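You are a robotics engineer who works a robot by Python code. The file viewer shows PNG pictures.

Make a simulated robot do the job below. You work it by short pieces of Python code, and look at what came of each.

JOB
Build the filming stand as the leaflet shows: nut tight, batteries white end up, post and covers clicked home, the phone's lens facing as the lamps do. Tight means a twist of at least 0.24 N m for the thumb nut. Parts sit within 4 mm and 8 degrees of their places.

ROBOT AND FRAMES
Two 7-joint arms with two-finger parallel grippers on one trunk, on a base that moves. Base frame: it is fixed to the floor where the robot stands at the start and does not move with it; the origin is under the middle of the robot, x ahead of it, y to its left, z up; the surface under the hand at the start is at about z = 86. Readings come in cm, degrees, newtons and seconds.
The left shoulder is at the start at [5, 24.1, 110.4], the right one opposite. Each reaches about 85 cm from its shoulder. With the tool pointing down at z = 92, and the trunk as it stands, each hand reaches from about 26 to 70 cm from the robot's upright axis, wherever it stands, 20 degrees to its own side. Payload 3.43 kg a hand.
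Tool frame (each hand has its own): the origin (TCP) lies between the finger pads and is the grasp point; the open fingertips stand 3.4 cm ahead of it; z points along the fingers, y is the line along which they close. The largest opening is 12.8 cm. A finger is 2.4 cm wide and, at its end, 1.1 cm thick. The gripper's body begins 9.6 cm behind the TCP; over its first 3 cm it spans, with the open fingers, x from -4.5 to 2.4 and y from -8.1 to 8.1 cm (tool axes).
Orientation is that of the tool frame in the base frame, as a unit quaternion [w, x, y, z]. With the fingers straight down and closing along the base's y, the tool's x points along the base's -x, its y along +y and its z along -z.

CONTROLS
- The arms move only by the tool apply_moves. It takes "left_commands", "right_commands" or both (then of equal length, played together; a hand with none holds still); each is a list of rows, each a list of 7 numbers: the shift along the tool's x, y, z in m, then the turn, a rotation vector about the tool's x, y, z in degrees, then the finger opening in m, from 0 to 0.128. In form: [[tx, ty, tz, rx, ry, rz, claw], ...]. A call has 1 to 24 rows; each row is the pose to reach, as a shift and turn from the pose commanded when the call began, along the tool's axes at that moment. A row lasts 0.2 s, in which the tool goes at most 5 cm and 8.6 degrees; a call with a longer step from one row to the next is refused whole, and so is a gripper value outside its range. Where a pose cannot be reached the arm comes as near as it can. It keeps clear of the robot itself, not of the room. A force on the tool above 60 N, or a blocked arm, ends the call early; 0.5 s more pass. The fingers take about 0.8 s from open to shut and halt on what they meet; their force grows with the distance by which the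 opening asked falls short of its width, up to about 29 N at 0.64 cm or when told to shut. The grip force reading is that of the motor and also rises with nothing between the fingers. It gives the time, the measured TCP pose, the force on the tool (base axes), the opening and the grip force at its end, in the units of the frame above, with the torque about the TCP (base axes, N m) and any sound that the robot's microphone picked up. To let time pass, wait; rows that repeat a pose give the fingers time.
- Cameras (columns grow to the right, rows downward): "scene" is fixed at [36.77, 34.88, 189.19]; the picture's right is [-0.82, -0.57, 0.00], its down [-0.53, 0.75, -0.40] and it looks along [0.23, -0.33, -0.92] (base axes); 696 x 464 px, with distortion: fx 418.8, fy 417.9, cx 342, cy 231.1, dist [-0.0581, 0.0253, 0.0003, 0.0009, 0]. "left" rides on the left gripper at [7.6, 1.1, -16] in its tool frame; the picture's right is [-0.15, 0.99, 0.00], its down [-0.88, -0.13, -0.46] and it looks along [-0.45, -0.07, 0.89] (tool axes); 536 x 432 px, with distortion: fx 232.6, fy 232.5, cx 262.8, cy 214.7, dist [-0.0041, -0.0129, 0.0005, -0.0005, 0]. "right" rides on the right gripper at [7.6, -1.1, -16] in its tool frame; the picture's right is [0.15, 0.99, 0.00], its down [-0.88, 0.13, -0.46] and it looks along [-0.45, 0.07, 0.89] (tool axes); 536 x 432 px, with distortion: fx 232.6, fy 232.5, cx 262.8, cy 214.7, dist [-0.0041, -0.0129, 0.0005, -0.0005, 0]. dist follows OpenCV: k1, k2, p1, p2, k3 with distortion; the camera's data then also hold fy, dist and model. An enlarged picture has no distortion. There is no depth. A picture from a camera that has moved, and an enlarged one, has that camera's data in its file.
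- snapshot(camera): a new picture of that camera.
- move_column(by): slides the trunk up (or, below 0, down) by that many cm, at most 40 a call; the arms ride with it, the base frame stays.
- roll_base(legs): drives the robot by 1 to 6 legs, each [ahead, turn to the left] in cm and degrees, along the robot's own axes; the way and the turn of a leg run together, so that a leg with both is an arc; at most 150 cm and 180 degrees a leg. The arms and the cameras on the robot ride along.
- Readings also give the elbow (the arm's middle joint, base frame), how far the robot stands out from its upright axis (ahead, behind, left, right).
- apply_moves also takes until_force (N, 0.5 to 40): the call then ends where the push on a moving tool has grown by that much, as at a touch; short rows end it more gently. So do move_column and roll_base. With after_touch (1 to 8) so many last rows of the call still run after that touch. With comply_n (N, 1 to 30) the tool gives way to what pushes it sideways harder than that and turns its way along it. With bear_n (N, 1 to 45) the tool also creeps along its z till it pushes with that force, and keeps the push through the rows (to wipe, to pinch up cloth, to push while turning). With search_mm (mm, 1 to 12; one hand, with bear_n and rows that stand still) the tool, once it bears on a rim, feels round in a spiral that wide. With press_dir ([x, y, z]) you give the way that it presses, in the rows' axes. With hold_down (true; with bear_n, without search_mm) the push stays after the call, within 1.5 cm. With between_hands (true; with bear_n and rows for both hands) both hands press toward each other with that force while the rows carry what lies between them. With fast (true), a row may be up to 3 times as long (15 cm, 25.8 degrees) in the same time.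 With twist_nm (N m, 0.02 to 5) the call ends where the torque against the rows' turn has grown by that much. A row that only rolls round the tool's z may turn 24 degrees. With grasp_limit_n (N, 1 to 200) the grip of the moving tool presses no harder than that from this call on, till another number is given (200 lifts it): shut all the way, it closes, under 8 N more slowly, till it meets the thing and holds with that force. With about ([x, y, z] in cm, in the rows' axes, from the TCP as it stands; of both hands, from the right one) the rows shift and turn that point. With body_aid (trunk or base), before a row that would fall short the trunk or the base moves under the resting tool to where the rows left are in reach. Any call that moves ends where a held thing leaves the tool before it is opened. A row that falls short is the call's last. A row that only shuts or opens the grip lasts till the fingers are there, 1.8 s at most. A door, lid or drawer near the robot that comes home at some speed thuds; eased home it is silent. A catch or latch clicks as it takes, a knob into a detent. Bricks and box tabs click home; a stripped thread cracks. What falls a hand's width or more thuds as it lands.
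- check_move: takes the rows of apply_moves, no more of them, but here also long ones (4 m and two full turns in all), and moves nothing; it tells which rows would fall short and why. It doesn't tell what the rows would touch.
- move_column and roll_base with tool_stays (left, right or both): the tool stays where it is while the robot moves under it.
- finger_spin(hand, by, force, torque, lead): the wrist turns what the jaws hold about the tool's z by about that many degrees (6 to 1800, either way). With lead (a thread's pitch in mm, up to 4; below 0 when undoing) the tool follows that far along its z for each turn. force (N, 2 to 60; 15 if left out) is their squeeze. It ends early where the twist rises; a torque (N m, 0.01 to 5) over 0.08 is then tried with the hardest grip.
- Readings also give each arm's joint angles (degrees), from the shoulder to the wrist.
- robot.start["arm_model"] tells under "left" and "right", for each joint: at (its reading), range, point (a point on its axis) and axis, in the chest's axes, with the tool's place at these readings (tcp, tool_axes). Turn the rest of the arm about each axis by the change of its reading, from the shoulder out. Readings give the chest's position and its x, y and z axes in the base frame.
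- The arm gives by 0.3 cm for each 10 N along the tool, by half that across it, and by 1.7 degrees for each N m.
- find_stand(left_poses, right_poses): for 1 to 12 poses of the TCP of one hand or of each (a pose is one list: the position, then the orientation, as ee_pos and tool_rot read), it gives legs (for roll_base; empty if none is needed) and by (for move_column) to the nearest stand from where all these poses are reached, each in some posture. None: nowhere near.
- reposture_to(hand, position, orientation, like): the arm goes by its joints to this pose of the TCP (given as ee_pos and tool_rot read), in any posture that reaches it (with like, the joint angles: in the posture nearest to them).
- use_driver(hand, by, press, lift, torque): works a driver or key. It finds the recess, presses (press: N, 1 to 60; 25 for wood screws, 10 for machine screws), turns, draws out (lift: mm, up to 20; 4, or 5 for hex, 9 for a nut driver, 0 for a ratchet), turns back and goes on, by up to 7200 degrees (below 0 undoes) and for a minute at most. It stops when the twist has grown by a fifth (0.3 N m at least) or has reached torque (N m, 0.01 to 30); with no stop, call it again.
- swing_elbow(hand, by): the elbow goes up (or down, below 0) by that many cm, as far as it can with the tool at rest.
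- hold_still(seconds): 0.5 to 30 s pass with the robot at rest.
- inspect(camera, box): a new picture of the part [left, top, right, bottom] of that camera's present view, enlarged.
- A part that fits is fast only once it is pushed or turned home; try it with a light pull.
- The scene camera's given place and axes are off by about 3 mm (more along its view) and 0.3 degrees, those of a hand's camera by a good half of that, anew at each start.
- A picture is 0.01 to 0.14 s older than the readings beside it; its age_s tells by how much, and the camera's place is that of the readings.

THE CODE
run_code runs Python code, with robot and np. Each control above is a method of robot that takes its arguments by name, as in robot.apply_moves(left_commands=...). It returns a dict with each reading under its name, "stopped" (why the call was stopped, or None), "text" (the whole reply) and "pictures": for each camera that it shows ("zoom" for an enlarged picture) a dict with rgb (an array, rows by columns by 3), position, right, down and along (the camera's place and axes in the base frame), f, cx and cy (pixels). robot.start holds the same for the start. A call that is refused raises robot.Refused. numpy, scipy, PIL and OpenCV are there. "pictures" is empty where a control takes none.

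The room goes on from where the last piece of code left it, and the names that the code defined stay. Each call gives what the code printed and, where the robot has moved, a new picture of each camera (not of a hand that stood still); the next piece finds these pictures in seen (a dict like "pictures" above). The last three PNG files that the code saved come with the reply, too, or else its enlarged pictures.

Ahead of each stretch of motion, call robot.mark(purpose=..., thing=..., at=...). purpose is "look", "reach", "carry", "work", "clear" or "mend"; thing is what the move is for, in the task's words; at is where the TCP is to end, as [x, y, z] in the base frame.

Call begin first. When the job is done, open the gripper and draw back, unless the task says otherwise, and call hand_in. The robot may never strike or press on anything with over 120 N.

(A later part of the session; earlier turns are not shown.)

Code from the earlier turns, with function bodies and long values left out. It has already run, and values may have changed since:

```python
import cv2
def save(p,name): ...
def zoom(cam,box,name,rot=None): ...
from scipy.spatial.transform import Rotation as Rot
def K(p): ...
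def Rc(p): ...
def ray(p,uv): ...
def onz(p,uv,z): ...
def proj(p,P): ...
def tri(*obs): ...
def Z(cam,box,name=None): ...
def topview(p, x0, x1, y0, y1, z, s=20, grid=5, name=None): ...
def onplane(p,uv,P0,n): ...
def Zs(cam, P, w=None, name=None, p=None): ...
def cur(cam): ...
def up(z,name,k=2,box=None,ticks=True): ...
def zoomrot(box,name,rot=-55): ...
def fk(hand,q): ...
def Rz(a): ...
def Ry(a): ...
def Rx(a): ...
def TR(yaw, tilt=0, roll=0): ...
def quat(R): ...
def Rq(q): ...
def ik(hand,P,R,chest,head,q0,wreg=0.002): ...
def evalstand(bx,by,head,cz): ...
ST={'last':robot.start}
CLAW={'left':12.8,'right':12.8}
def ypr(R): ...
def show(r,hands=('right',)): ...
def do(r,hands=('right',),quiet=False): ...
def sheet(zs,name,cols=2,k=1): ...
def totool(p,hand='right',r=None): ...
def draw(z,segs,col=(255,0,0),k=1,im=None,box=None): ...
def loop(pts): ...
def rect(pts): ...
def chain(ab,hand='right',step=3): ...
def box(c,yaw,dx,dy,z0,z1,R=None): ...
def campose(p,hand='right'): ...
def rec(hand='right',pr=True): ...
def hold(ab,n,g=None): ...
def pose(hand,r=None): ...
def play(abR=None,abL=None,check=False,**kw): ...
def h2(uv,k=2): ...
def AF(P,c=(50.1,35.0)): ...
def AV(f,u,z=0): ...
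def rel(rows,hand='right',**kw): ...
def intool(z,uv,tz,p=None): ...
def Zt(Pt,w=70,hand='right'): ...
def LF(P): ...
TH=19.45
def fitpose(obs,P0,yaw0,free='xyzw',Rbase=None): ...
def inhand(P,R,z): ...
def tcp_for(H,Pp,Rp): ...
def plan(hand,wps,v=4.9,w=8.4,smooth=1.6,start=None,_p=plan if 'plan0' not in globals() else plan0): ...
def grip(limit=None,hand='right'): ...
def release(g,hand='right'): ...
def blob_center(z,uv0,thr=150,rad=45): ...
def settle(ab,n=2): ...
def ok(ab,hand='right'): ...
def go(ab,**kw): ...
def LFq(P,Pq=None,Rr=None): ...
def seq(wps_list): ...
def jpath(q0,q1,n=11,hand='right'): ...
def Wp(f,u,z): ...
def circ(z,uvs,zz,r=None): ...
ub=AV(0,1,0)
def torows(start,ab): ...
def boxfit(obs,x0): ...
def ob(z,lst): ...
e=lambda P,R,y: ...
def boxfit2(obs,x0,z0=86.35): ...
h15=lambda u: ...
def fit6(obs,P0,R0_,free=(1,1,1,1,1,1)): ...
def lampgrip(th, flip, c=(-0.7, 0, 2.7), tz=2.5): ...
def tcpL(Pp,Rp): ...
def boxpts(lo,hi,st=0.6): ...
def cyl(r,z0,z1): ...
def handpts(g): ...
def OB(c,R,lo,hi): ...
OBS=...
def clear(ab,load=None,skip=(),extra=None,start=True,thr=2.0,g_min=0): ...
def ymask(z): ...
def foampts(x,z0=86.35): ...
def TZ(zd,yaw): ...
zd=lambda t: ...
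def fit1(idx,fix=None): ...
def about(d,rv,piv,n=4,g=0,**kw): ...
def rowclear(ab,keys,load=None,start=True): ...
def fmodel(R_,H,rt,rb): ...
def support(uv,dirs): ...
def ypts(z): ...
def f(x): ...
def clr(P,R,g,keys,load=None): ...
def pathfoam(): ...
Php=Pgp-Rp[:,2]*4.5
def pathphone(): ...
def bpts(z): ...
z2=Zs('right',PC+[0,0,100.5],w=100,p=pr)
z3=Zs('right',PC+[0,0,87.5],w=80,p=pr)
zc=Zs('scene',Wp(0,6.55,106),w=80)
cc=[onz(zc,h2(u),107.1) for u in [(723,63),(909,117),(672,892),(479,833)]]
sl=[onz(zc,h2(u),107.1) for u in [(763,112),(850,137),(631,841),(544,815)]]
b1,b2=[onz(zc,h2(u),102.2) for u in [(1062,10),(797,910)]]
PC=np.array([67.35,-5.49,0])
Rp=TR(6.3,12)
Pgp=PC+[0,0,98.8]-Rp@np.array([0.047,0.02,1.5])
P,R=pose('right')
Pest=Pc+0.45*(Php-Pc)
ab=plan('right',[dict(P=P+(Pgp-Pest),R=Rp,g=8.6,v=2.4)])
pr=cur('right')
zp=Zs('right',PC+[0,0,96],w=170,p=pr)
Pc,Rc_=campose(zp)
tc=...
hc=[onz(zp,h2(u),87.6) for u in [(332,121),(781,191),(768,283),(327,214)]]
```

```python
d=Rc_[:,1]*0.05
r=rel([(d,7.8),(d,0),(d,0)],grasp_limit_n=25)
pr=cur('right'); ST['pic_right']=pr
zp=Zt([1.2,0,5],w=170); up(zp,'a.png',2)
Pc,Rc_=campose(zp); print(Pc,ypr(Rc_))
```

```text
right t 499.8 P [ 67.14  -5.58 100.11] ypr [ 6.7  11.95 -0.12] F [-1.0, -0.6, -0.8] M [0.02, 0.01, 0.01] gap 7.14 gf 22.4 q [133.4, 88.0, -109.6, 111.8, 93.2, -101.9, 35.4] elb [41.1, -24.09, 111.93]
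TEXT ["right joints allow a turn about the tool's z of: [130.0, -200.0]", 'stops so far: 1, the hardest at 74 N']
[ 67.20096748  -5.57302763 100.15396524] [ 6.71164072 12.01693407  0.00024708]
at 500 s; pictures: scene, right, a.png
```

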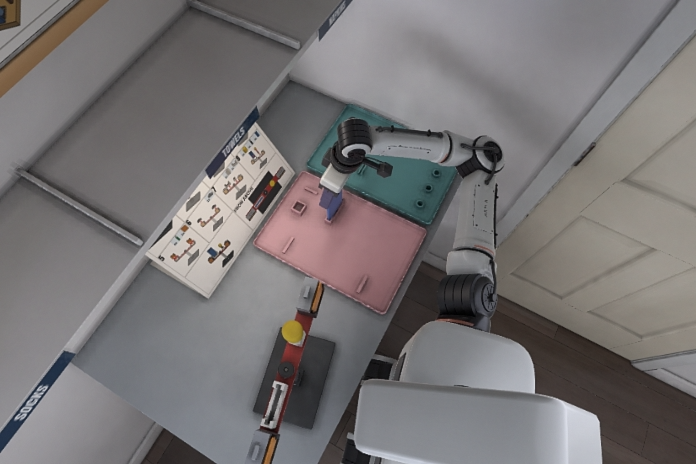

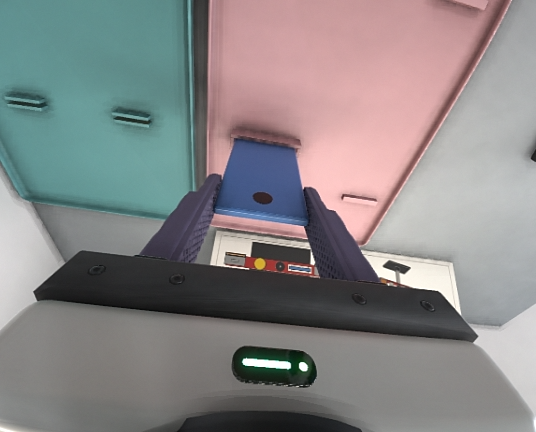

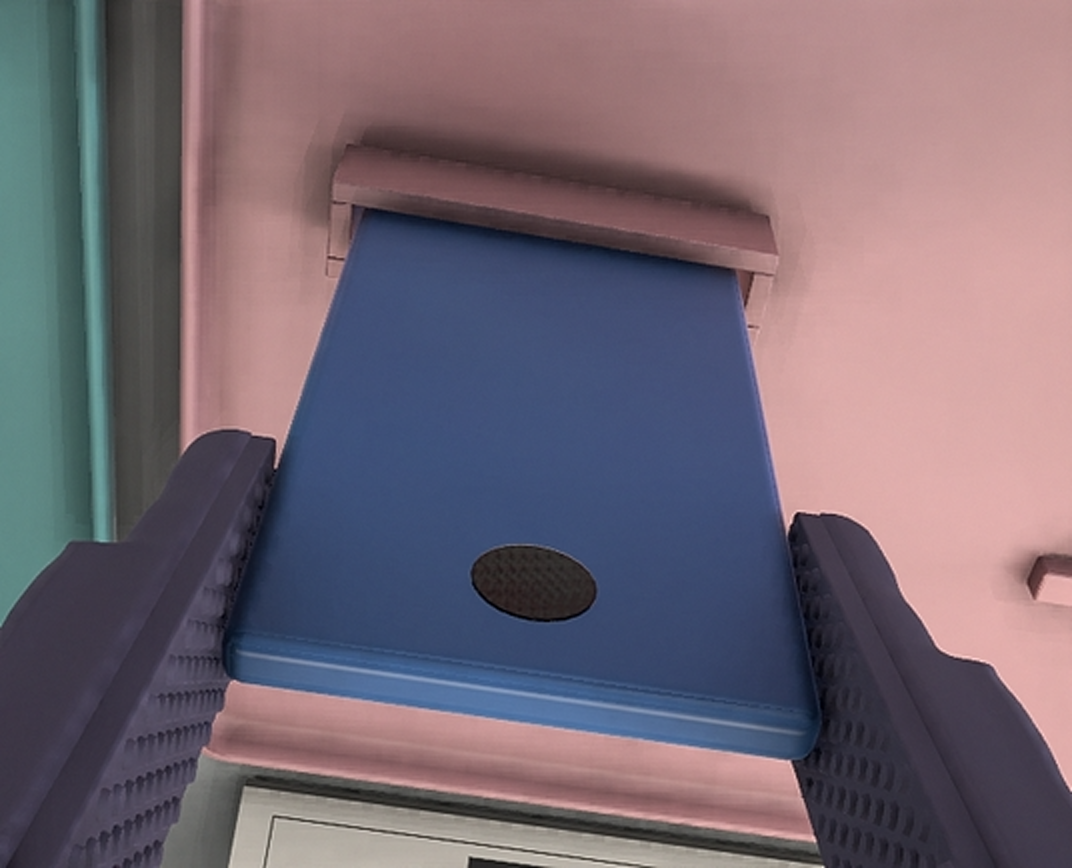

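```python
tc=[onz(zp,h2(u),100.7) for u in [(224,637),(823,714),(814,762),(222,679)]]; rr=rect(tc); print(rr)
e1,e2=[onz(zp,h2(u),100.6) for u in [(245,683),(790,757)]]; PYAW=float(np.degrees(np.arctan2(*(e2-e1)[[1,0]]))-90); print('far edge yaw',PYAW)
Hp=inhand(np.array([67.38,-5.48,86.35]),Rz(6.3),zp); print(Hp[0].round(2))
LOADP=boxpts([-0.45,-3.6,0],[0.45,3.6,14.4])@Hp[1].T+Hp[0]
CR=Wp(0,6.42,0)
Pt,Rt=tcp_for(Hp,CR+[0,0,108.4],Rz(19.5)); print(Pt,AF(Pt),ypr(Rt))
P,R=pose('right')
ab=plan('right',[dict(P=P+[0,0,3.2],v=2.0),dict(P=P+AV(1.5,2.5,8),v=4),dict(P=Wp(5.5,-31,115.5),R=TR(12,12),v=4.2),dict(P=Wp(6.4,-15,122),R=Rt,v=4.2),dict(P=Wp(6,4.0,124.3),v=4.2),dict(P=Pt+AV(1.4,0,1.3),v=3.5),dict(P=Pt,v=1.6)],smooth=2.0)
ab=[(p_,r_,7.15) for p_,r_,g in ab]
CL=CLAW['right']; CLAW['right']=7.15
rowclear(ab,['lampR','foam','cradle','lampL'],load=LOADP)
c=clear(ab,load=LOADP,skip=('phone','table'),thr=3.5)
CLAW['right']=CL
print(len(ab),ok(ab+plan('right',[dict(P=Pt-[0,0,5])],start=ab[-1][:2])))
```

```text
(array([ 67.4 ,  -5.51, 100.7 ]), array([7.13, 0.77, 7.25, 0.64]), array([ 7. , 13.8,  5.9,  5.1]), 6.48)
far edge yaw 6.274842452287544
[ 2.69  0.07 13.54]
[ 47.80918259  40.92217425 122.20396524] [ -0.19   6.35 122.2 ] [19.91164072 12.01693407  0.00024708]
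0 [  2.56 -43.94 100.11] [ 6. 12. -0.] 7.2 {'lampR': [19.4, 16.6, 22.0], 'foam': [29.1, 26.0, 32.4], 'cradle': [40.5, 37.6, 42.9], 'lampL': [49.3, 46.4, 51.7]}
1 [  2.56 -43.94 100.62] [ 6. 12. -0.] 7.2 {'lampR': [19.5, 16.7, 21.9], 'foam': [29.1, 26.0, 32.3], 'cradle': [40.5, 37.7, 42.9], 'lampL': [49.3, 46.4, 51.7]}
2 [  2.6  -43.87 102.07] [ 6. 12. -0.] 7.2 {'lampR': [19.5, 16.8, 21.9], 'foam': [29.0, 26.0, 32.0], 'cradle': [40.5, 37.7, 42.8], 'lampL': [49.3, 46.4, 51.7]}
3 [  3.04 -43.13 104.6 ] [ 6. 12. -0.] 7.2 {'lampR': [19.1, 16.7, 21.2], 'foam': [28.3, 25.4, 30.9], 'cradle': [40.0, 37.3, 42.1], 'lampL': [48.7, 46.0, 50.9]}
4 [  3.81 -41.28 107.52] [ 7. 12. -0.] 7.2 {'lampR': [17.5, 16.3, 19.4], 'foam': [26.6, 23.9, 29.0], 'cradle': [38.5, 36.2, 40.3], 'lampL': [47.2, 44.6, 49.1]}
5 [  4.46 -38.48 110.19] [ 8. 12. -0.] 7.2 {'lampR': [15.1, 15.7, 16.8], 'foam': [24.2, 21.7, 26.2], 'cradle': [35.9, 34.3, 37.6], 'lampL': [44.6, 42.5, 46.4]}
6 [  4.92 -35.17 112.55] [10. 12. -0.] 7.2 {'lampR': [12.5, 15.6, 13.6], 'foam': [21.1, 19.5, 23.0], 'cradle': [32.9, 32.3, 34.3], 'lampL': [41.6, 40.1, 43.1]}
7 [  5.34 -31.78 114.76] [12. 12. -0.] 7.2 {'lampR': [10.0, 16.3, 10.5], 'foam': [18.0, 17.7, 19.7], 'cradle': [30.1, 30.5, 31.0], 'lampL': [38.5, 37.9, 39.7]}
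8 [  5.65 -28.18 116.62] [13. 12. -0.] 7.2 {'lampR': [8.2, 17.5, 7.5], 'foam': [14.8, 16.4, 16.2], 'cradle': [27.0, 28.8, 27.5], 'lampL': [35.4, 35.6, 36.2]}
9 [  5.87 -24.41 118.18] [15. 12.  0.] 7.2 {'lampR': [7.9, 19.0, 5.0], 'foam': [11.7, 15.6, 12.6], 'cradle': [23.9, 27.2, 23.8], 'lampL': [32.1, 33.3, 32.4]}
10 [  6.08 -20.62 119.72] [17. 12.  0.] 7.2 {'lampR': [9.1, 20.5, 4.5], 'foam': [8.6, 15.7, 9.1], 'cradle': [21.0, 26.1, 20.1], 'lampL': [28.8, 31.4, 28.7]}
11 [  6.27 -16.81 121.16] [19. 12.  0.] 7.2 {'lampR': [10.4, 22.0, 4.6], 'foam': [6.7, 16.8, 6.0], 'cradle': [18.6, 25.4, 16.5], 'lampL': [25.7, 29.7, 25.0]}
12 [  6.33 -12.89 122.17] [20. 12.  0.] 7.2 {'lampR': [11.4, 23.0, 4.7], 'foam': [6.5, 17.8, 4.2], 'cradle': [16.3, 24.9, 12.8], 'lampL': [22.7, 28.1, 21.1]}
13 [  6.27  -8.85 122.74] [20. 12.  0.] 7.2 {'lampR': [11.9, 23.5, 4.7], 'foam': [7.0, 18.3, 4.1], 'cradle': [14.4, 24.6, 9.3], 'lampL': [19.6, 26.5, 17.2]}
14 [  6.19  -4.79 123.24] [20. 12.  0.] 7.2 {'lampR': [12.5, 24.0, 5.8], 'foam': [7.4, 18.8, 4.0], 'cradle': [13.5, 24.9, 6.4], 'lampL': [16.8, 25.4, 13.4]}
15 [  6.1   -0.73 123.73] [20. 12.  0.] 7.2 {'lampR': [14.2, 24.7, 8.9], 'foam': [7.8, 19.3, 3.9], 'cradle': [13.6, 25.4, 5.4], 'lampL': [14.7, 24.9, 9.7]}
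16 [  5.43   2.82 124.02] [20. 12.  0.] 7.2 {'lampR': [16.2, 25.6, 11.8], 'foam': [8.2, 19.6, 5.1], 'cradle': [13.7, 25.7, 5.0], 'lampL': [13.4, 24.8, 6.5]}
17 [  3.48   5.16 123.85] [20. 12.  0.] 7.2 {'lampR': [17.3, 26.1, 13.6], 'foam': [8.7, 19.5, 6.4], 'cradle': [13.1, 25.5, 3.5], 'lampL': [12.3, 24.6, 3.7]}
18 [  1.23   6.11 123.15] [20. 12.  0.] 7.2 {'lampR': [17.4, 25.8, 14.3], 'foam': [8.7, 19.0, 7.2], 'cradle': [12.3, 24.9, 2.1], 'lampL': [11.4, 23.9, 2.0]}
19 [  0.11   6.35 122.48] [20. 12.  0.] 7.2 {'lampR': [17.2, 25.3, 14.5], 'foam': [8.4, 18.4, 7.5], 'cradle': [11.6, 24.3, 1.4], 'lampL': [10.8, 23.3, 1.5]}
20 [ -0.19   6.35 122.2 ] [20. 12.  0.] 7.2 {'lampR': [17.0, 25.1, 14.5], 'foam': [8.2, 18.2, 7.5], 'cradle': [11.3, 24.1, 1.1], 'lampL': [10.5, 23.1, 1.4]}
clearance [(1.15, 'cradle', 'load', 'row 20.00'), (1.41, 'lampL', 'load', 'row 20.00'), (3.48, 'handleL', 'load', 'row 20.00')]
20 True
at 500 s; pictures: scene
```

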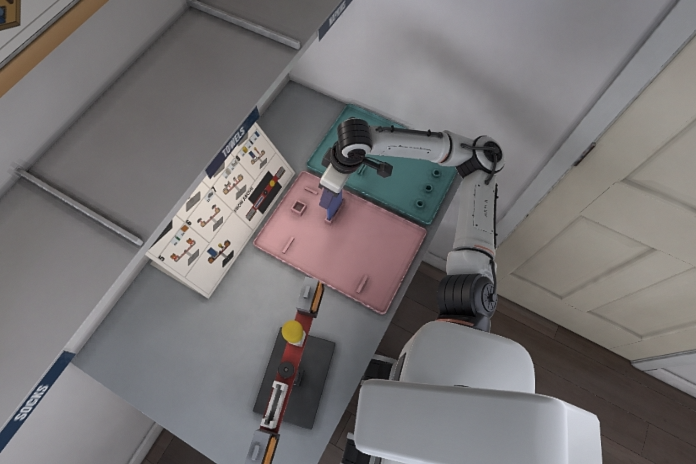

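```python
ab=[(p_,r_,0) for p_,r_,g in ab]
robot.mark(purpose='carry',thing='phone',at=[float(x) for x in Pt-[0,0,4.5]])
r=go(settle(ab,2))
pr=cur('right'); ST['pic_right']=pr
zp=Zs('right',CR+[0,0,107.5],w=100,p=pr); up(zp,'a.png',2)
zl=Zs('left',CR+[0,0,109.5],w=60); up(zl,'b.png',2)
zt=Zt([1.2,0,5],w=170); up(zt,'c.png',2)
Pc,Rc_=campose(zp); Pp_,Rp_=Pc+Rc_@Hp[0],Rc_@Hp[1]; print(Pt,Pc,AF(Pp_),Rot.from_matrix(Rp_).as_euler('ZYX',degrees=True), r['chest position'])
```

```text
right t 504.2 P [ 47.31  41.   122.4 ] ypr [19.81 12.26  0.08] F [0.5, 1.3, -1.6] M [0.02, 0.04, -0.04] gap 7.14 gf 22.4 q [147.2, 1.9, -93.1, 72.7, 133.9, -101.1, 72.9] elb [44.37, 10.72, 136.01]
TEXT ["right joints allow a turn about the tool's z of: [120.0, -250.0]", 'stops so far: 1, the hardest at 74 N']
[ 47.80918259  40.92217425 122.20396524] [ 47.51951499  41.07226503 122.32638285] [ -0.16   6.65 108.52] [19.37869284 -0.28223299 -0.05171496] [16.25, 25.72, 110.36]
at 504 s; pictures: scene, right, a.png, b.png, c.png
```

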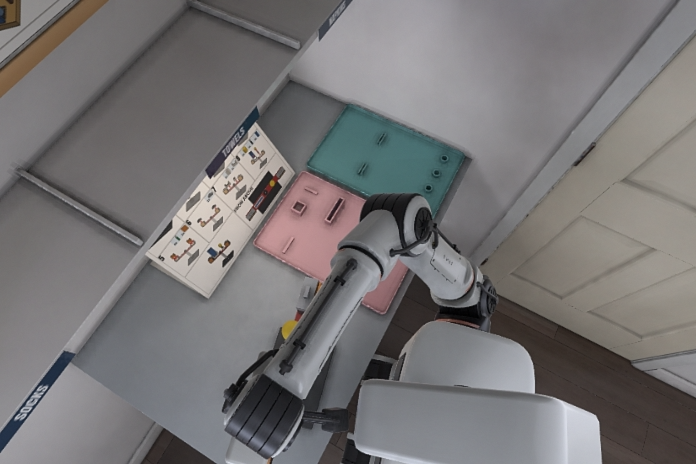

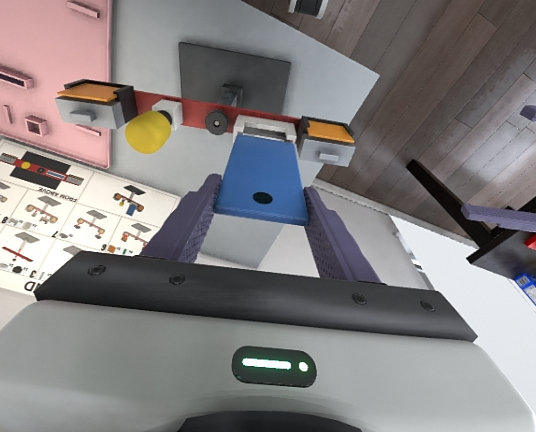

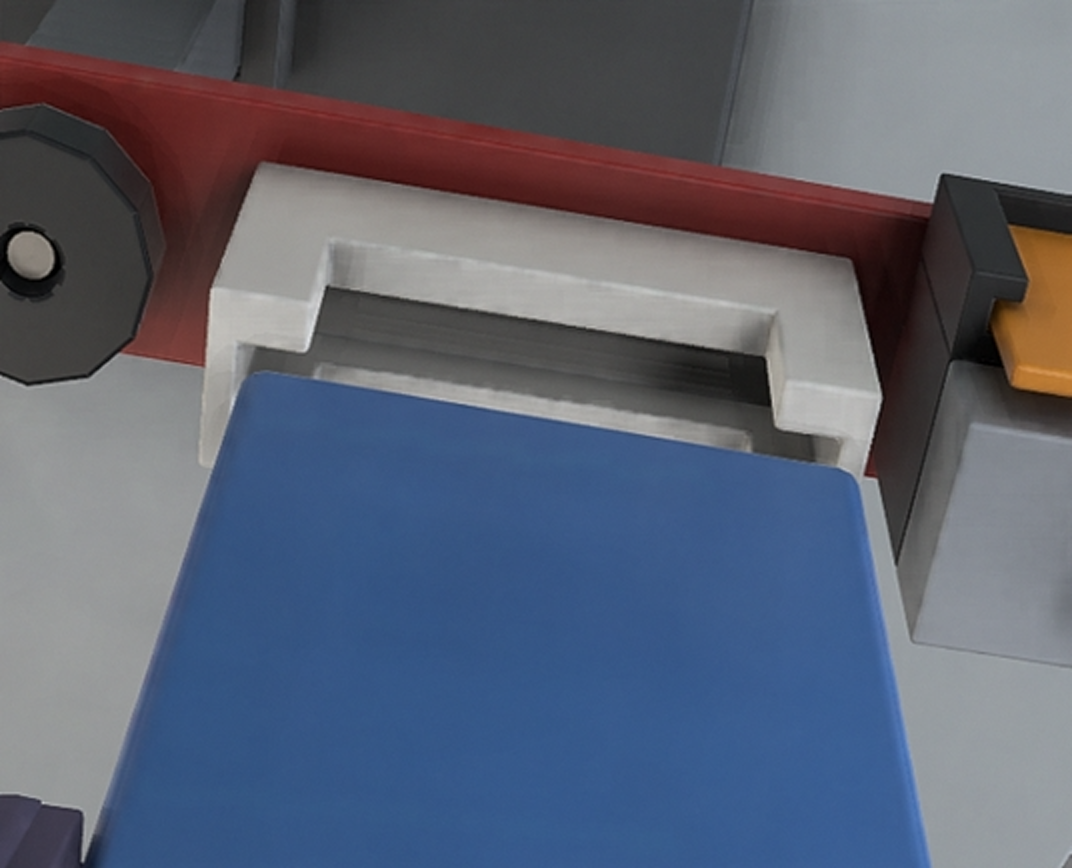

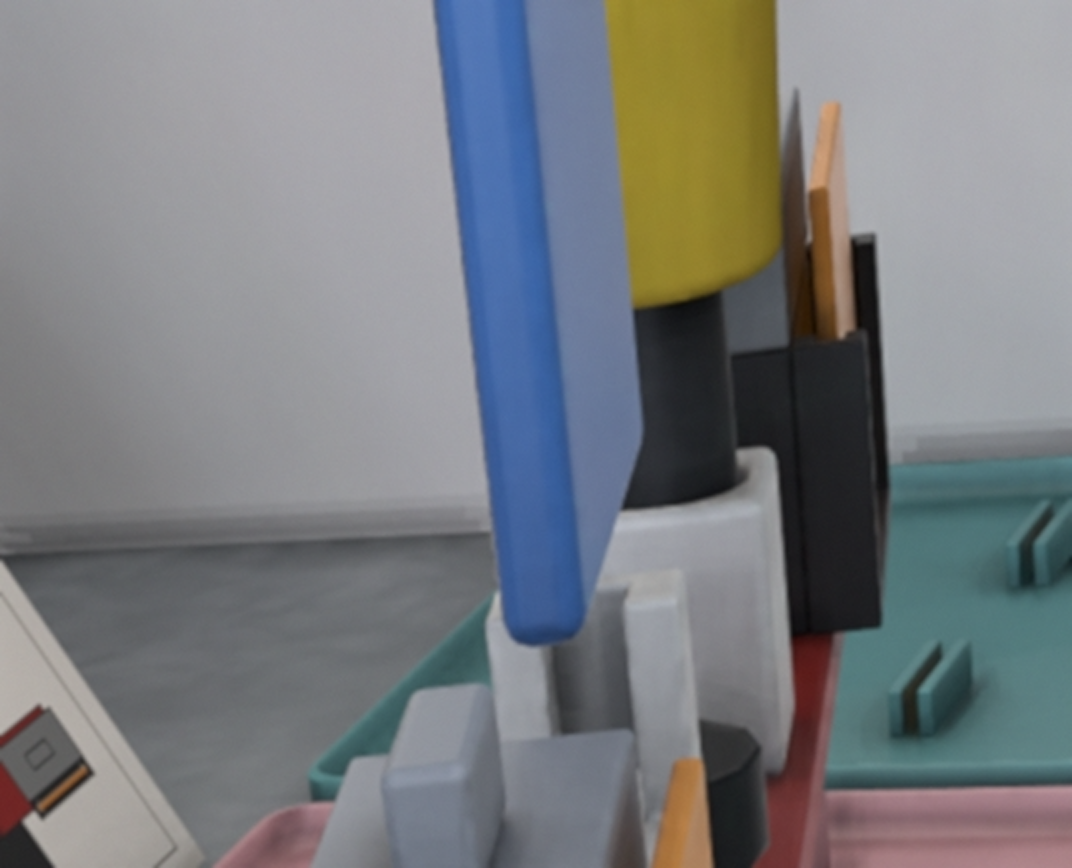

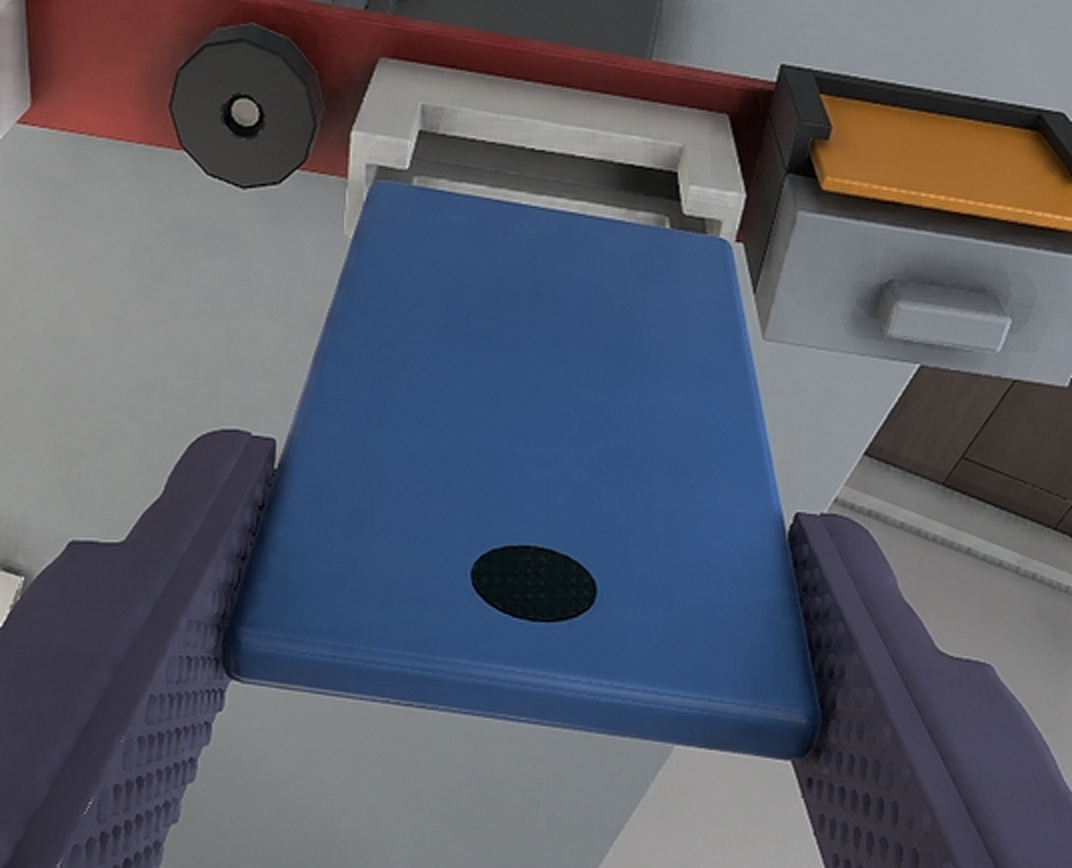

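```python
def yawof(a,b): return round(float(np.degrees(np.arctan2(*(np.array(b)-np.array(a))[[1,0]]))-90),2)
zb=Pp_[2]+0.1
a1,a2=[onz(zp,h2(u),zb) for u in [(270,372),(835,467)]]; print('phone edge',AF(a1),AF(a2),yawof(a1,a2))
print('phone sides',[AF(onz(zp,h2(u),zb+0.15)) for u in [(243,383),(859,487)]])
for zz in (107.1,107.25):
    a1,a2=[onz(zp,h2(u),zz) for u in [(210,288),(881,399)]]; print('post outer',AF(a1),AF(a2),yawof(a1,a2))
    a1,a2=[onz(zp,h2(u),zz) for u in [(238,343),(842,438)]]; print('slot',AF(a1),AF(a2),yawof(a1,a2))
    a1,a2=[onz(zp,h2(u),zz) for u in [(308,352),(776,428)]]; print('slot2',AF(a1),AF(a2),yawof(a1,a2))
a1,a2=[onz(zp,h2(u),102.2) for u in [(262,163),(852,259)]]; print('foot',AF(a1),AF(a2),yawof(a1,a2))
a1,a2=[onz(zp,h2(u),105) for u in [(328,285),(765,356)]]; print('wall',AF(a1),AF(a2),yawof(a1,a2))
for nm,u,uu in [('ph near l',(504,620),10.3),('ph near r',(583,610),10.3),('ph near l top',(436,10),10.3),('ph near r top',(526,10),10.3),('ph far r',(643,435),3.1),('ph far r top',(606,10),3.1),('ph bot',(543,645),10.3),
                ('far post slot l',(552,660),3.85),('far post slot r',(625,600),3.85),('far post outer l',(488,620),3.85),('far post outer r',(684,572),2.6)]:
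    print(nm,AF(onplane(zl,h2(u),Wp(0,uu,0),ub)))
zl2=Zs('left',CR+[0,0,107.5],w=36); up(zl2,'b.png',2)
```

```text
phone edge [ -0.71   3.33 108.62] [ -0.66   9.83 108.62] 18.98
phone sides [array([ -0.59,   3.06, 108.77]), array([ -0.53,  10.13, 108.77])]
post outer [ -1.     2.44 107.1 ] [ -0.97  10.42 107.1 ] 19.26
slot [ -0.41   2.81 107.1 ] [ -0.43  10.07 107.1 ] 19.64
slot2 [ -0.44   3.64 107.1 ] [ -0.43   9.27 107.1 ] 19.35
post outer [ -1.05   2.45 107.25] [ -1.02  10.39 107.25] 19.26
slot [ -0.47   2.82 107.25] [ -0.49  10.05 107.25] 19.64
slot2 [ -0.49   3.65 107.25] [ -0.48   9.25 107.25] 19.35
foot [ -1.     2.49 102.2 ] [ -1.02  10.41 102.2 ] 19.62
wall [ -0.53   3.67 105.  ] [ -0.53   9.2  105.  ] 19.46
ph near l [  0.04  10.3  108.8 ]
ph near r [ -0.74  10.3  108.82]
ph near l top [  0.03  10.3  114.04]
ph near r top [ -0.77  10.3  113.94]
ph far r [ -0.75   3.1  108.57]
ph far r top [ -0.76   3.1  112.71]
ph bot [ -0.32  10.3  108.53]
far post slot l [  0.43   3.85 106.52]
far post slot r [ -0.46   3.85 107.07]
far post outer l [  1.1    3.85 107.02]
far post outer r [ -1.02   2.6  106.96]
at 504 s; pictures: b.png
```

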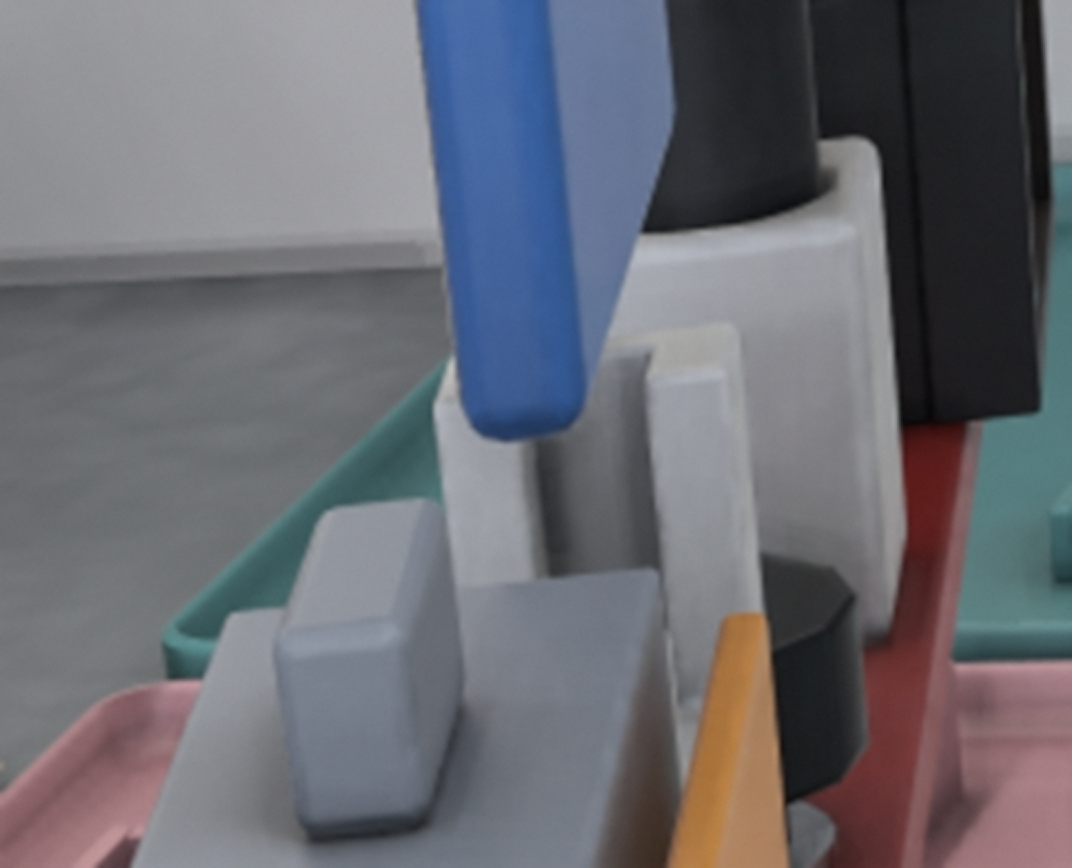

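```python
r=about(AV(0.17,-0.02,-0.7),[0,0,0.25],Pp_,n=3)
def lookphone():
    global pr,zp,zl2,Pp_,Rp_
    pr=cur('right'); ST['pic_right']=pr
    zp=Zs('right',CR+[0,0,107.2],w=90,p=pr); up(zp,'a.png',2)
    zl2=Zs('left',CR+[0,0,107.5],w=36); up(zl2,'b.png',2)
    Pc,Rc_=campose(zp); Pp_,Rp_=Pc+Rc_@Hp[0],Rc_@Hp[1]; print(Pc,AF(Pp_),Rot.from_matrix(Rp_).as_euler('ZYX',degrees=True))
lookphone()
```

```text
right t 504.9 P [ 47.76  41.06 121.64] ypr [20.28 12.12 -0.07] F [0.5, 0.1, -1.4] M [0.01, -0.02, -0.02] gap 7.14 gf 23.0 q [146.5, 2.7, -93.2, 74.5, 133.4, -100.0, 73.0] elb [44.74, 10.39, 136.36]
TEXT ["right joints allow a turn about the tool's z of: [120.0, -250.0]", 'stops so far: 1, the hardest at 74 N']
[ 47.72282682  40.96205222 121.59272454] [ -0.01   6.52 107.79] [20.02795552 -0.2447941   0.12661842]
at 505 s; pictures: scene, right, a.png, b.png
```

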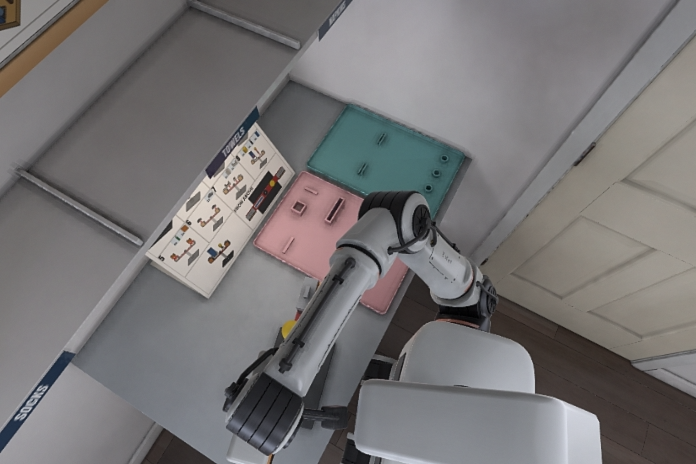

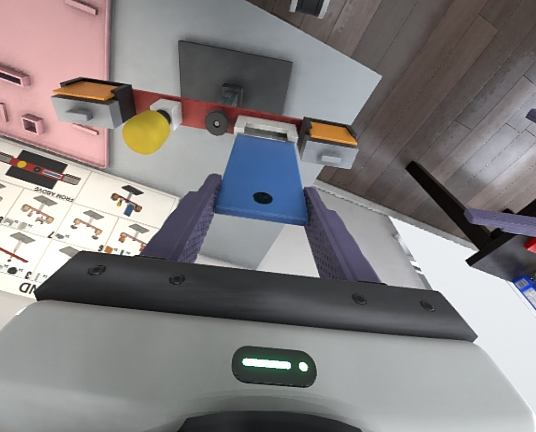

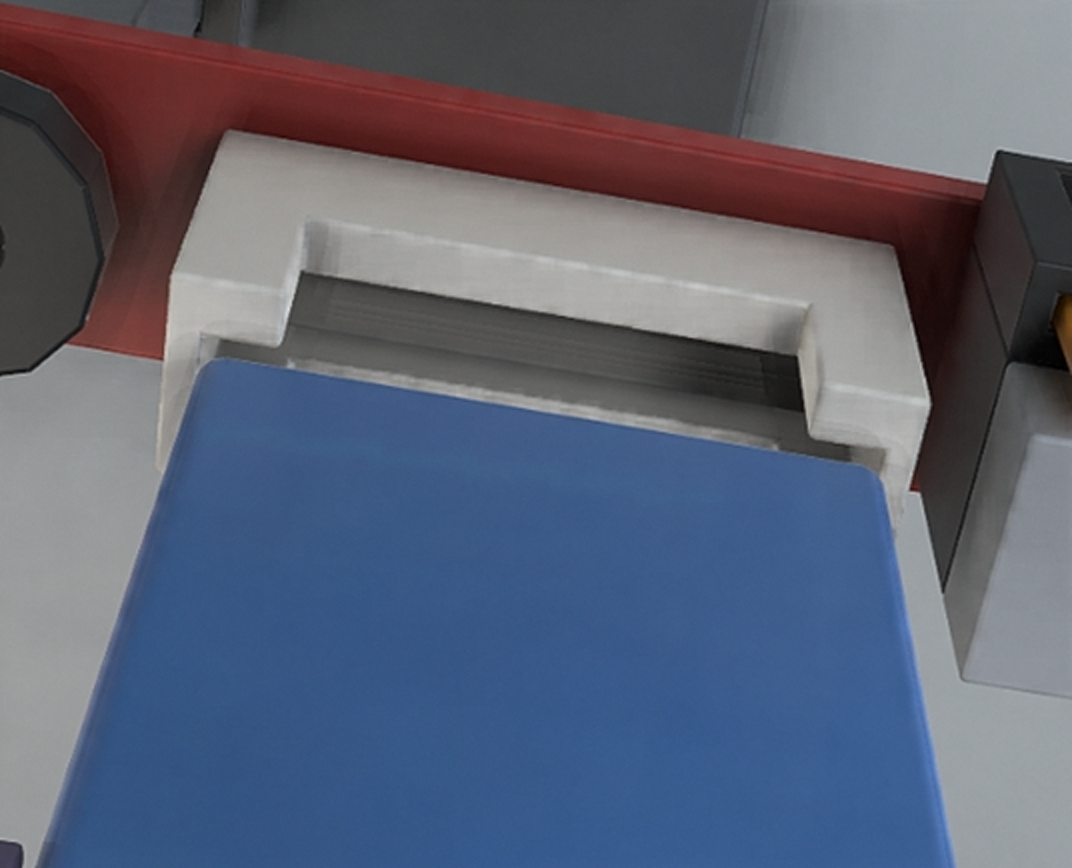

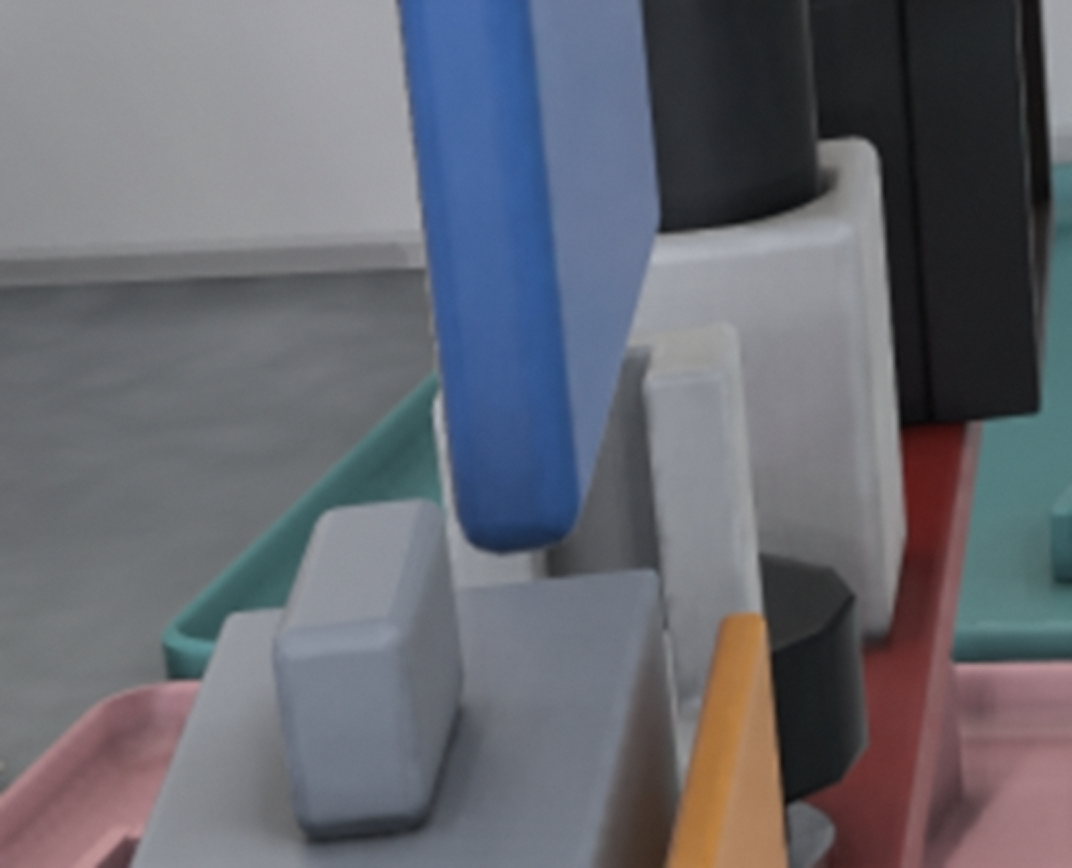

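```python
zb=Pp_[2]+0.1
a1,a2=[onz(zp,h2(u),zb) for u in [(228,358),(858,465)]]; print('phone edge',AF(a1),AF(a2),yawof(a1,a2))
print('phone sides',[AF(onz(zp,h2(u),zb+0.15)) for u in [(197,373),(884,486)]])
for zz in (107.15,):
    a1,a2=[onz(zp,h2(u),zz) for u in [(171,272),(931,404)]]; print('post outer',AF(a1),AF(a2),yawof(a1,a2))
    a1,a2=[onz(zp,h2(u),zz) for u in [(201,334),(886,448)]]; print('slot',AF(a1),AF(a2),yawof(a1,a2))
    a1,a2=[onz(zp,h2(u),zz) for u in [(281,346),(811,437)]]; print('slot2',AF(a1),AF(a2),yawof(a1,a2))
a1,a2=[onz(zp,h2(u),102.2) for u in [(226,130),(894,245)]]; print('foot',AF(a1),AF(a2),yawof(a1,a2))
a1,a2=[onz(zp,h2(u),105) for u in [(302,270),(798,355)]]; print('wall',AF(a1),AF(a2),yawof(a1,a2))
for nm,u,uu in [('ph near l',(454,515),10.2),('ph near r',(578,510),10.2),('ph near l top',(400,10),10.2),('ph near r top',(530,10),10.2),('ph far r',(660,220),3.05),
                ('far post slot r',(647,378),3.85),('far post slot r low',(662,570),3.85),('far post slot l',(543,560),3.85),('far post outer l',(434,405),3.85),('far post outer r',(728,378),3.85),('far post outer r',(738,330),2.6)]:
    print(nm,AF(onplane(zl2,h2(u),Wp(0,uu,0),ub)))
```

```text
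phone edge [ -0.54   3.18 107.89] [ -0.54   9.73 107.89] 19.47
phone sides [array([ -0.39,   2.9 , 108.04]), array([ -0.42,  10.02, 108.04])]
post outer [ -1.04   2.47 107.15] [ -1.03  10.44 107.15] 19.37
slot [ -0.46   2.83 107.15] [ -0.49  10.1  107.15] 19.69
slot2 [ -0.47   3.66 107.15] [ -0.47   9.29 107.15] 19.4
foot [ -1.02   2.49 102.2 ] [ -1.05  10.44 102.2 ] 19.7
wall [ -0.54   3.68 105.  ] [ -0.55   9.25 105.  ] 19.54
ph near l [  0.17  10.2  108.09]
ph near r [ -0.63  10.2  108.04]
ph near l top [  0.15  10.2  111.1 ]
ph near r top [ -0.65  10.2  111.02]
ph far r [ -0.58   3.05 107.89]
far post slot r [ -0.46   3.85 107.03]
far post slot r low [ -0.44   3.85 105.67]
far post slot l [  0.44   3.85 105.83]
far post outer l [  1.12   3.85 107.01]
far post outer r [ -1.05   3.85 106.97]
far post outer r [ -1.03   2.6  106.95]
at 505 s; pictures: none, as the robot has not moved
```

```python
d=AV(0.19,0.0,0)
rows=[(d+[0,0,-z],0) for z in (0.08,0.2,0.35,0.55,0.8,1.05,1.35,1.7,2.05,2.4,2.75,3.1,3.4,3.7,3.95,4.2,4.45,4.7)]
r=rel(rows,until_force=3.5)
lookphone()
```

```text
right t 509.0 P [ 47.93  40.92 117.49] ypr [20.28 12.12 -0.07] F [-0.1, 1.1, 0.4] M [-0.05, 0.01, 0.0] gap 7.14 gf 23.2 q [144.5, 4.6, -95.2, 82.6, 132.1, -93.8, 76.1] elb [46.22, 9.66, 135.58]
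STOPPED stopped in row 18 (right hand): the force on the tool changed by as much as was asked; the commanded pose now lies on the row's line, as far along as the tool got
TEXT ["right joints allow a turn about the tool's z of: [110.0, -260.0]", 'stops so far: 1, the hardest at 74 N', "stopped in row 18 (right hand): the force on the tool changed by as much as was asked; the commanded pose now lies on the row's line, as far along as the tool got"]
[ 48.0512495   41.02747595 117.51323945] [  0.31   6.47 103.71] [19.91848658 -0.1955217   0.11923179]
at 509 s; pictures: scene, right, a.png, b.png
```

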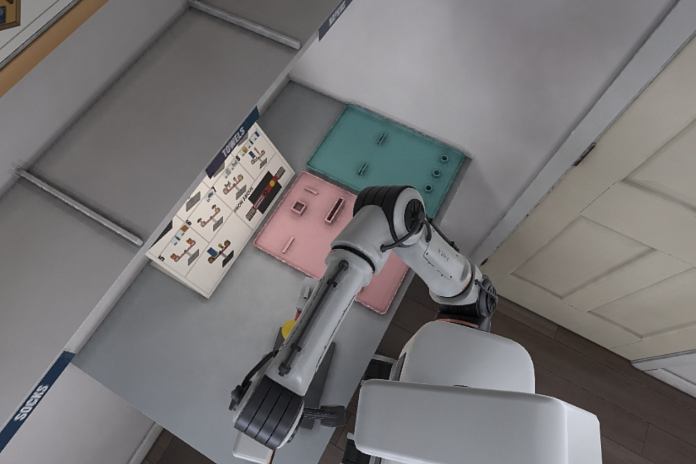

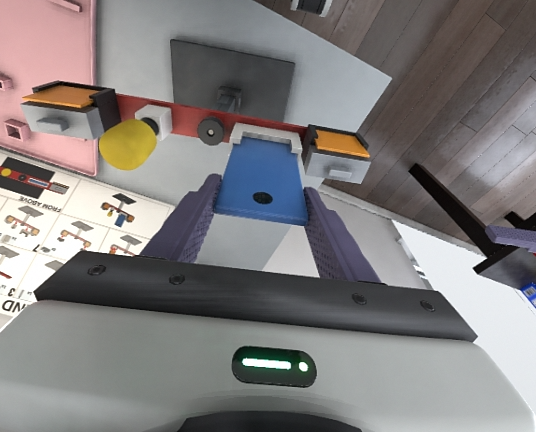

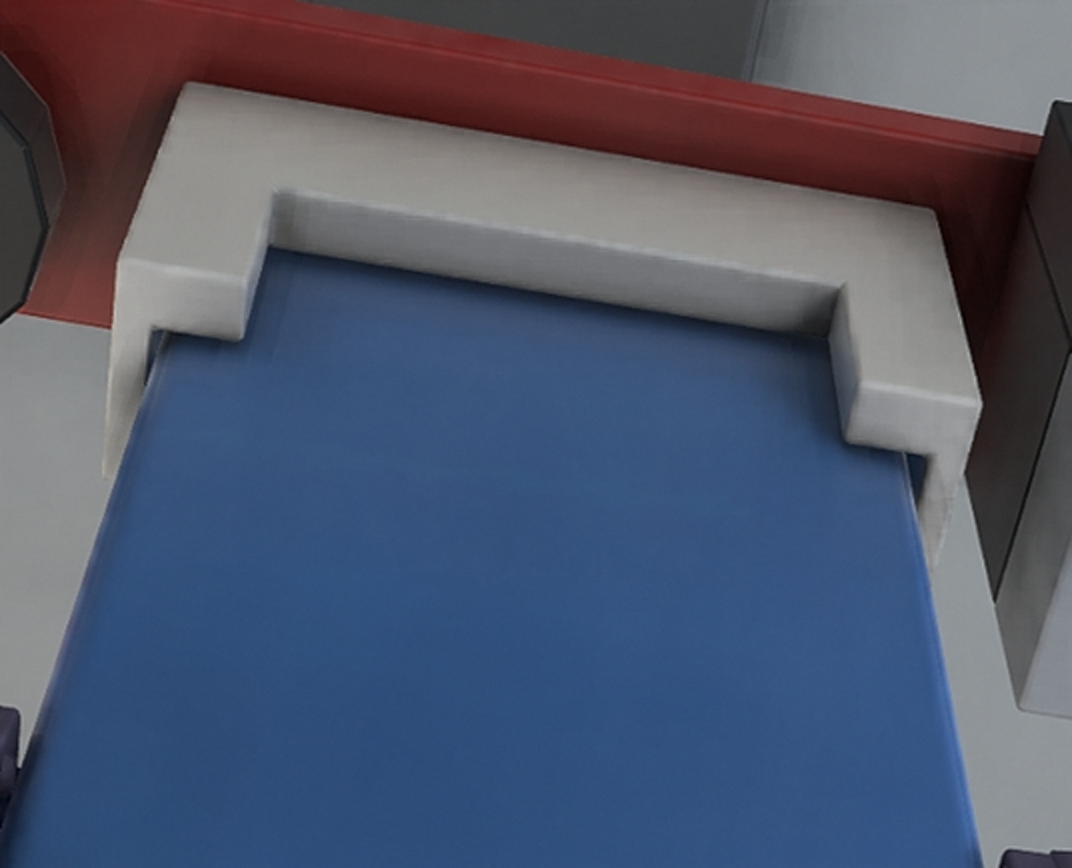

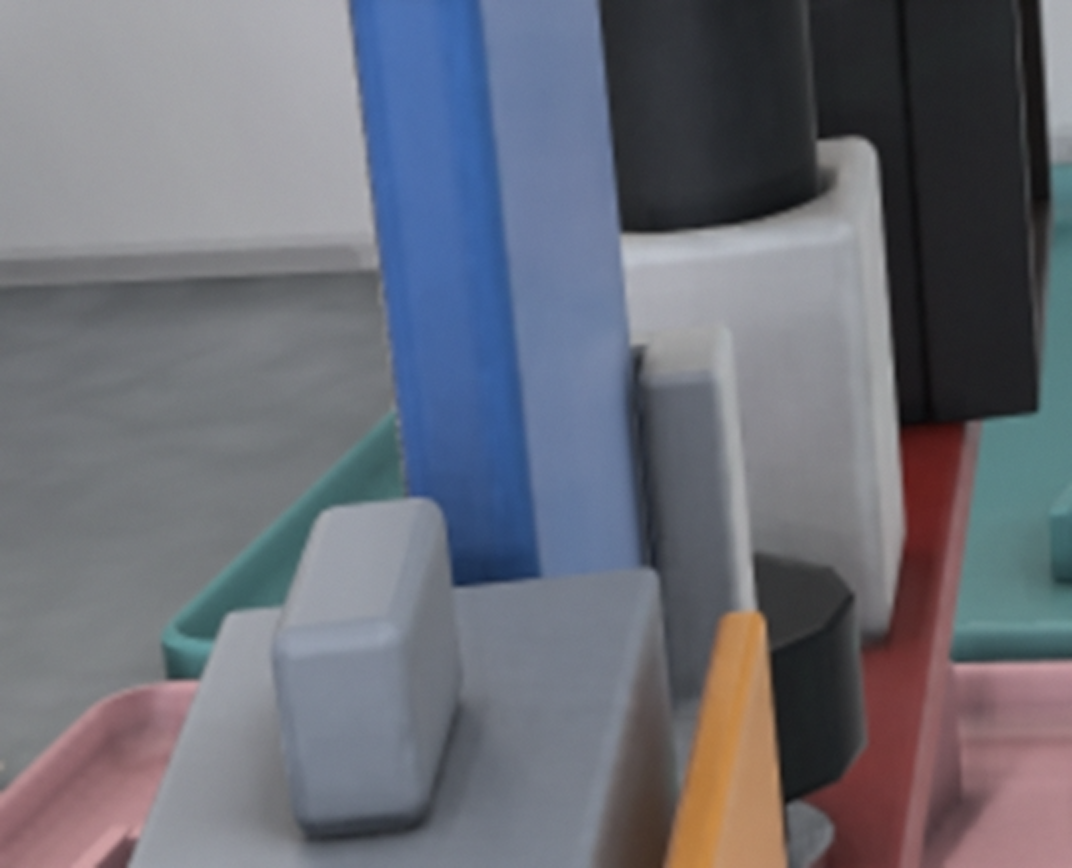

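```python
print('slot floor', [AF(onz(zc,h2((808,133)),zz)) for zz in (103.3,103.6,103.9)], AF(onz(zc,h2((763,112)),107.1)))
P,R=pose('right')
OBS['phone']=OB(Wp(0.1,6.45,0),Rz(TH),[-0.55,-3.6,103],[0.55,3.6,118.2])
Pend=Wp(-3,-27,121)
robot.mark(purpose='clear',thing='phone',at=[float(x) for x in Pend])
r=release(9.2)
lookphone()
P,R=pose('right')
ab=plan('right',[dict(P=P-R[:,2]*4.5,g=9.2,v=2.6),dict(P=P-R[:,2]*7.5+AV(-0.5,0,0),g=9.2,v=3.5),dict(P=Wp(-2.5,-8,125),R=TR(16,14)),dict(P=Pend,R=TR(10,18))])
rowclear(ab,['phone','foam','handleR']); clear(ab,thr=3.5); print(ok(ab))
```

```text
slot floor [array([  0.42,   3.01, 103.3 ]), array([  0.38,   3.01, 103.6 ]), array([  0.33,   3.02, 103.9 ])] [  0.4    2.99 107.1 ]
right t 509.8 P [ 47.94  40.92 117.49] ypr [20.28 12.12 -0.07] F [-0.5, 0.5, -1.2] M [-0.02, -0.01, 0.02] gap 9.24 gf 0.1 q [144.5, 4.5, -95.2, 82.6, 132.1, -93.9, 76.1] elb [46.22, 9.66, 135.58]
TEXT ["right joints allow a turn about the tool's z of: [110.0, -260.0]", 'stops so far: 1, the hardest at 74 N']
[ 48.04833601  41.0339665  117.51000338] [  0.31   6.47 103.71] [19.92216657 -0.17970876  0.10696805]
0 [ -0.07   6.3  117.49] [20. 12. -0.] 9.2 {'phone': [0.8, 8.8], 'foam': [5.3, 13.6], 'handleR': [15.0, 21.2]}
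1 [ -0.22   6.3  118.2 ] [20. 12. -0.] 9.2 {'phone': [0.8, 9.6], 'foam': [5.4, 14.3], 'handleR': [15.2, 21.9]}
2 [ -0.65   6.3  120.17] [20. 12. -0.] 9.2 {'phone': [0.8, 11.6], 'foam': [6.2, 16.3], 'handleR': [16.0, 23.6]}
3 [ -1.38   6.23 122.73] [20. 12. -0.] 9.2 {'phone': [1.4, 14.2], 'foam': [7.8, 18.9], 'handleR': [17.4, 25.9]}
4 [ -2.06   4.46 124.52] [20. 12. -0.] 9.2 {'phone': [3.1, 16.1], 'foam': [8.3, 20.6], 'handleR': [17.2, 26.9]}
5 [ -2.29   0.41 124.9 ] [19. 13. -0.] 9.2 {'phone': [3.5, 16.5], 'foam': [8.0, 21.0], 'handleR': [14.9, 26.1]}
6 [ -2.4   -4.13 124.95] [17. 13. -0.] 9.2 {'phone': [3.8, 16.5], 'foam': [8.1, 21.0], 'handleR': [13.0, 25.6]}
7 [ -2.52  -8.63 124.7 ] [16. 14. -0.] 9.2 {'phone': [6.7, 16.6], 'foam': [7.8, 20.7], 'handleR': [12.3, 25.3]}
8 [ -2.63 -13.08 123.93] [14. 15. -0.] 9.2 {'phone': [10.6, 17.3], 'foam': [7.0, 19.9], 'handleR': [11.6, 24.5]}
9 [ -2.75 -17.52 123.  ] [13. 16. -0.] 9.2 {'phone': [14.8, 18.8], 'foam': [6.8, 18.9], 'handleR': [10.4, 23.5]}
10 [ -2.87 -21.96 122.06] [12. 17. -0.] 9.2 {'phone': [19.0, 21.2], 'foam': [9.1, 18.5], 'handleR': [9.5, 22.4]}
11 [ -2.96 -25.65 121.28] [10. 18. -0.] 9.2 {'phone': [22.5, 23.7], 'foam': [12.1, 18.9], 'handleR': [9.5, 21.6]}
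12 [ -3. -27. 121.] [10. 18. -0.] 9.2 {'phone': [23.8, 24.6], 'foam': [13.2, 19.3], 'handleR': [9.9, 21.4]}
clearance [(0.7, 'phone', 'finger', 'row 2.75')]
CHECK right hand would fall short: row 3, 4, 5, 6, 7, 8, 9, 10, 11, 12 (row 3: the arm would meet the robot's body; short by 1.1 cm and 0.0 degrees; another posture of the arm reaches the last pose; with body_aid the robot looks for a place from which the rows are in reach)
False
at 510 s; pictures: scene, right, a.png, b.png
```

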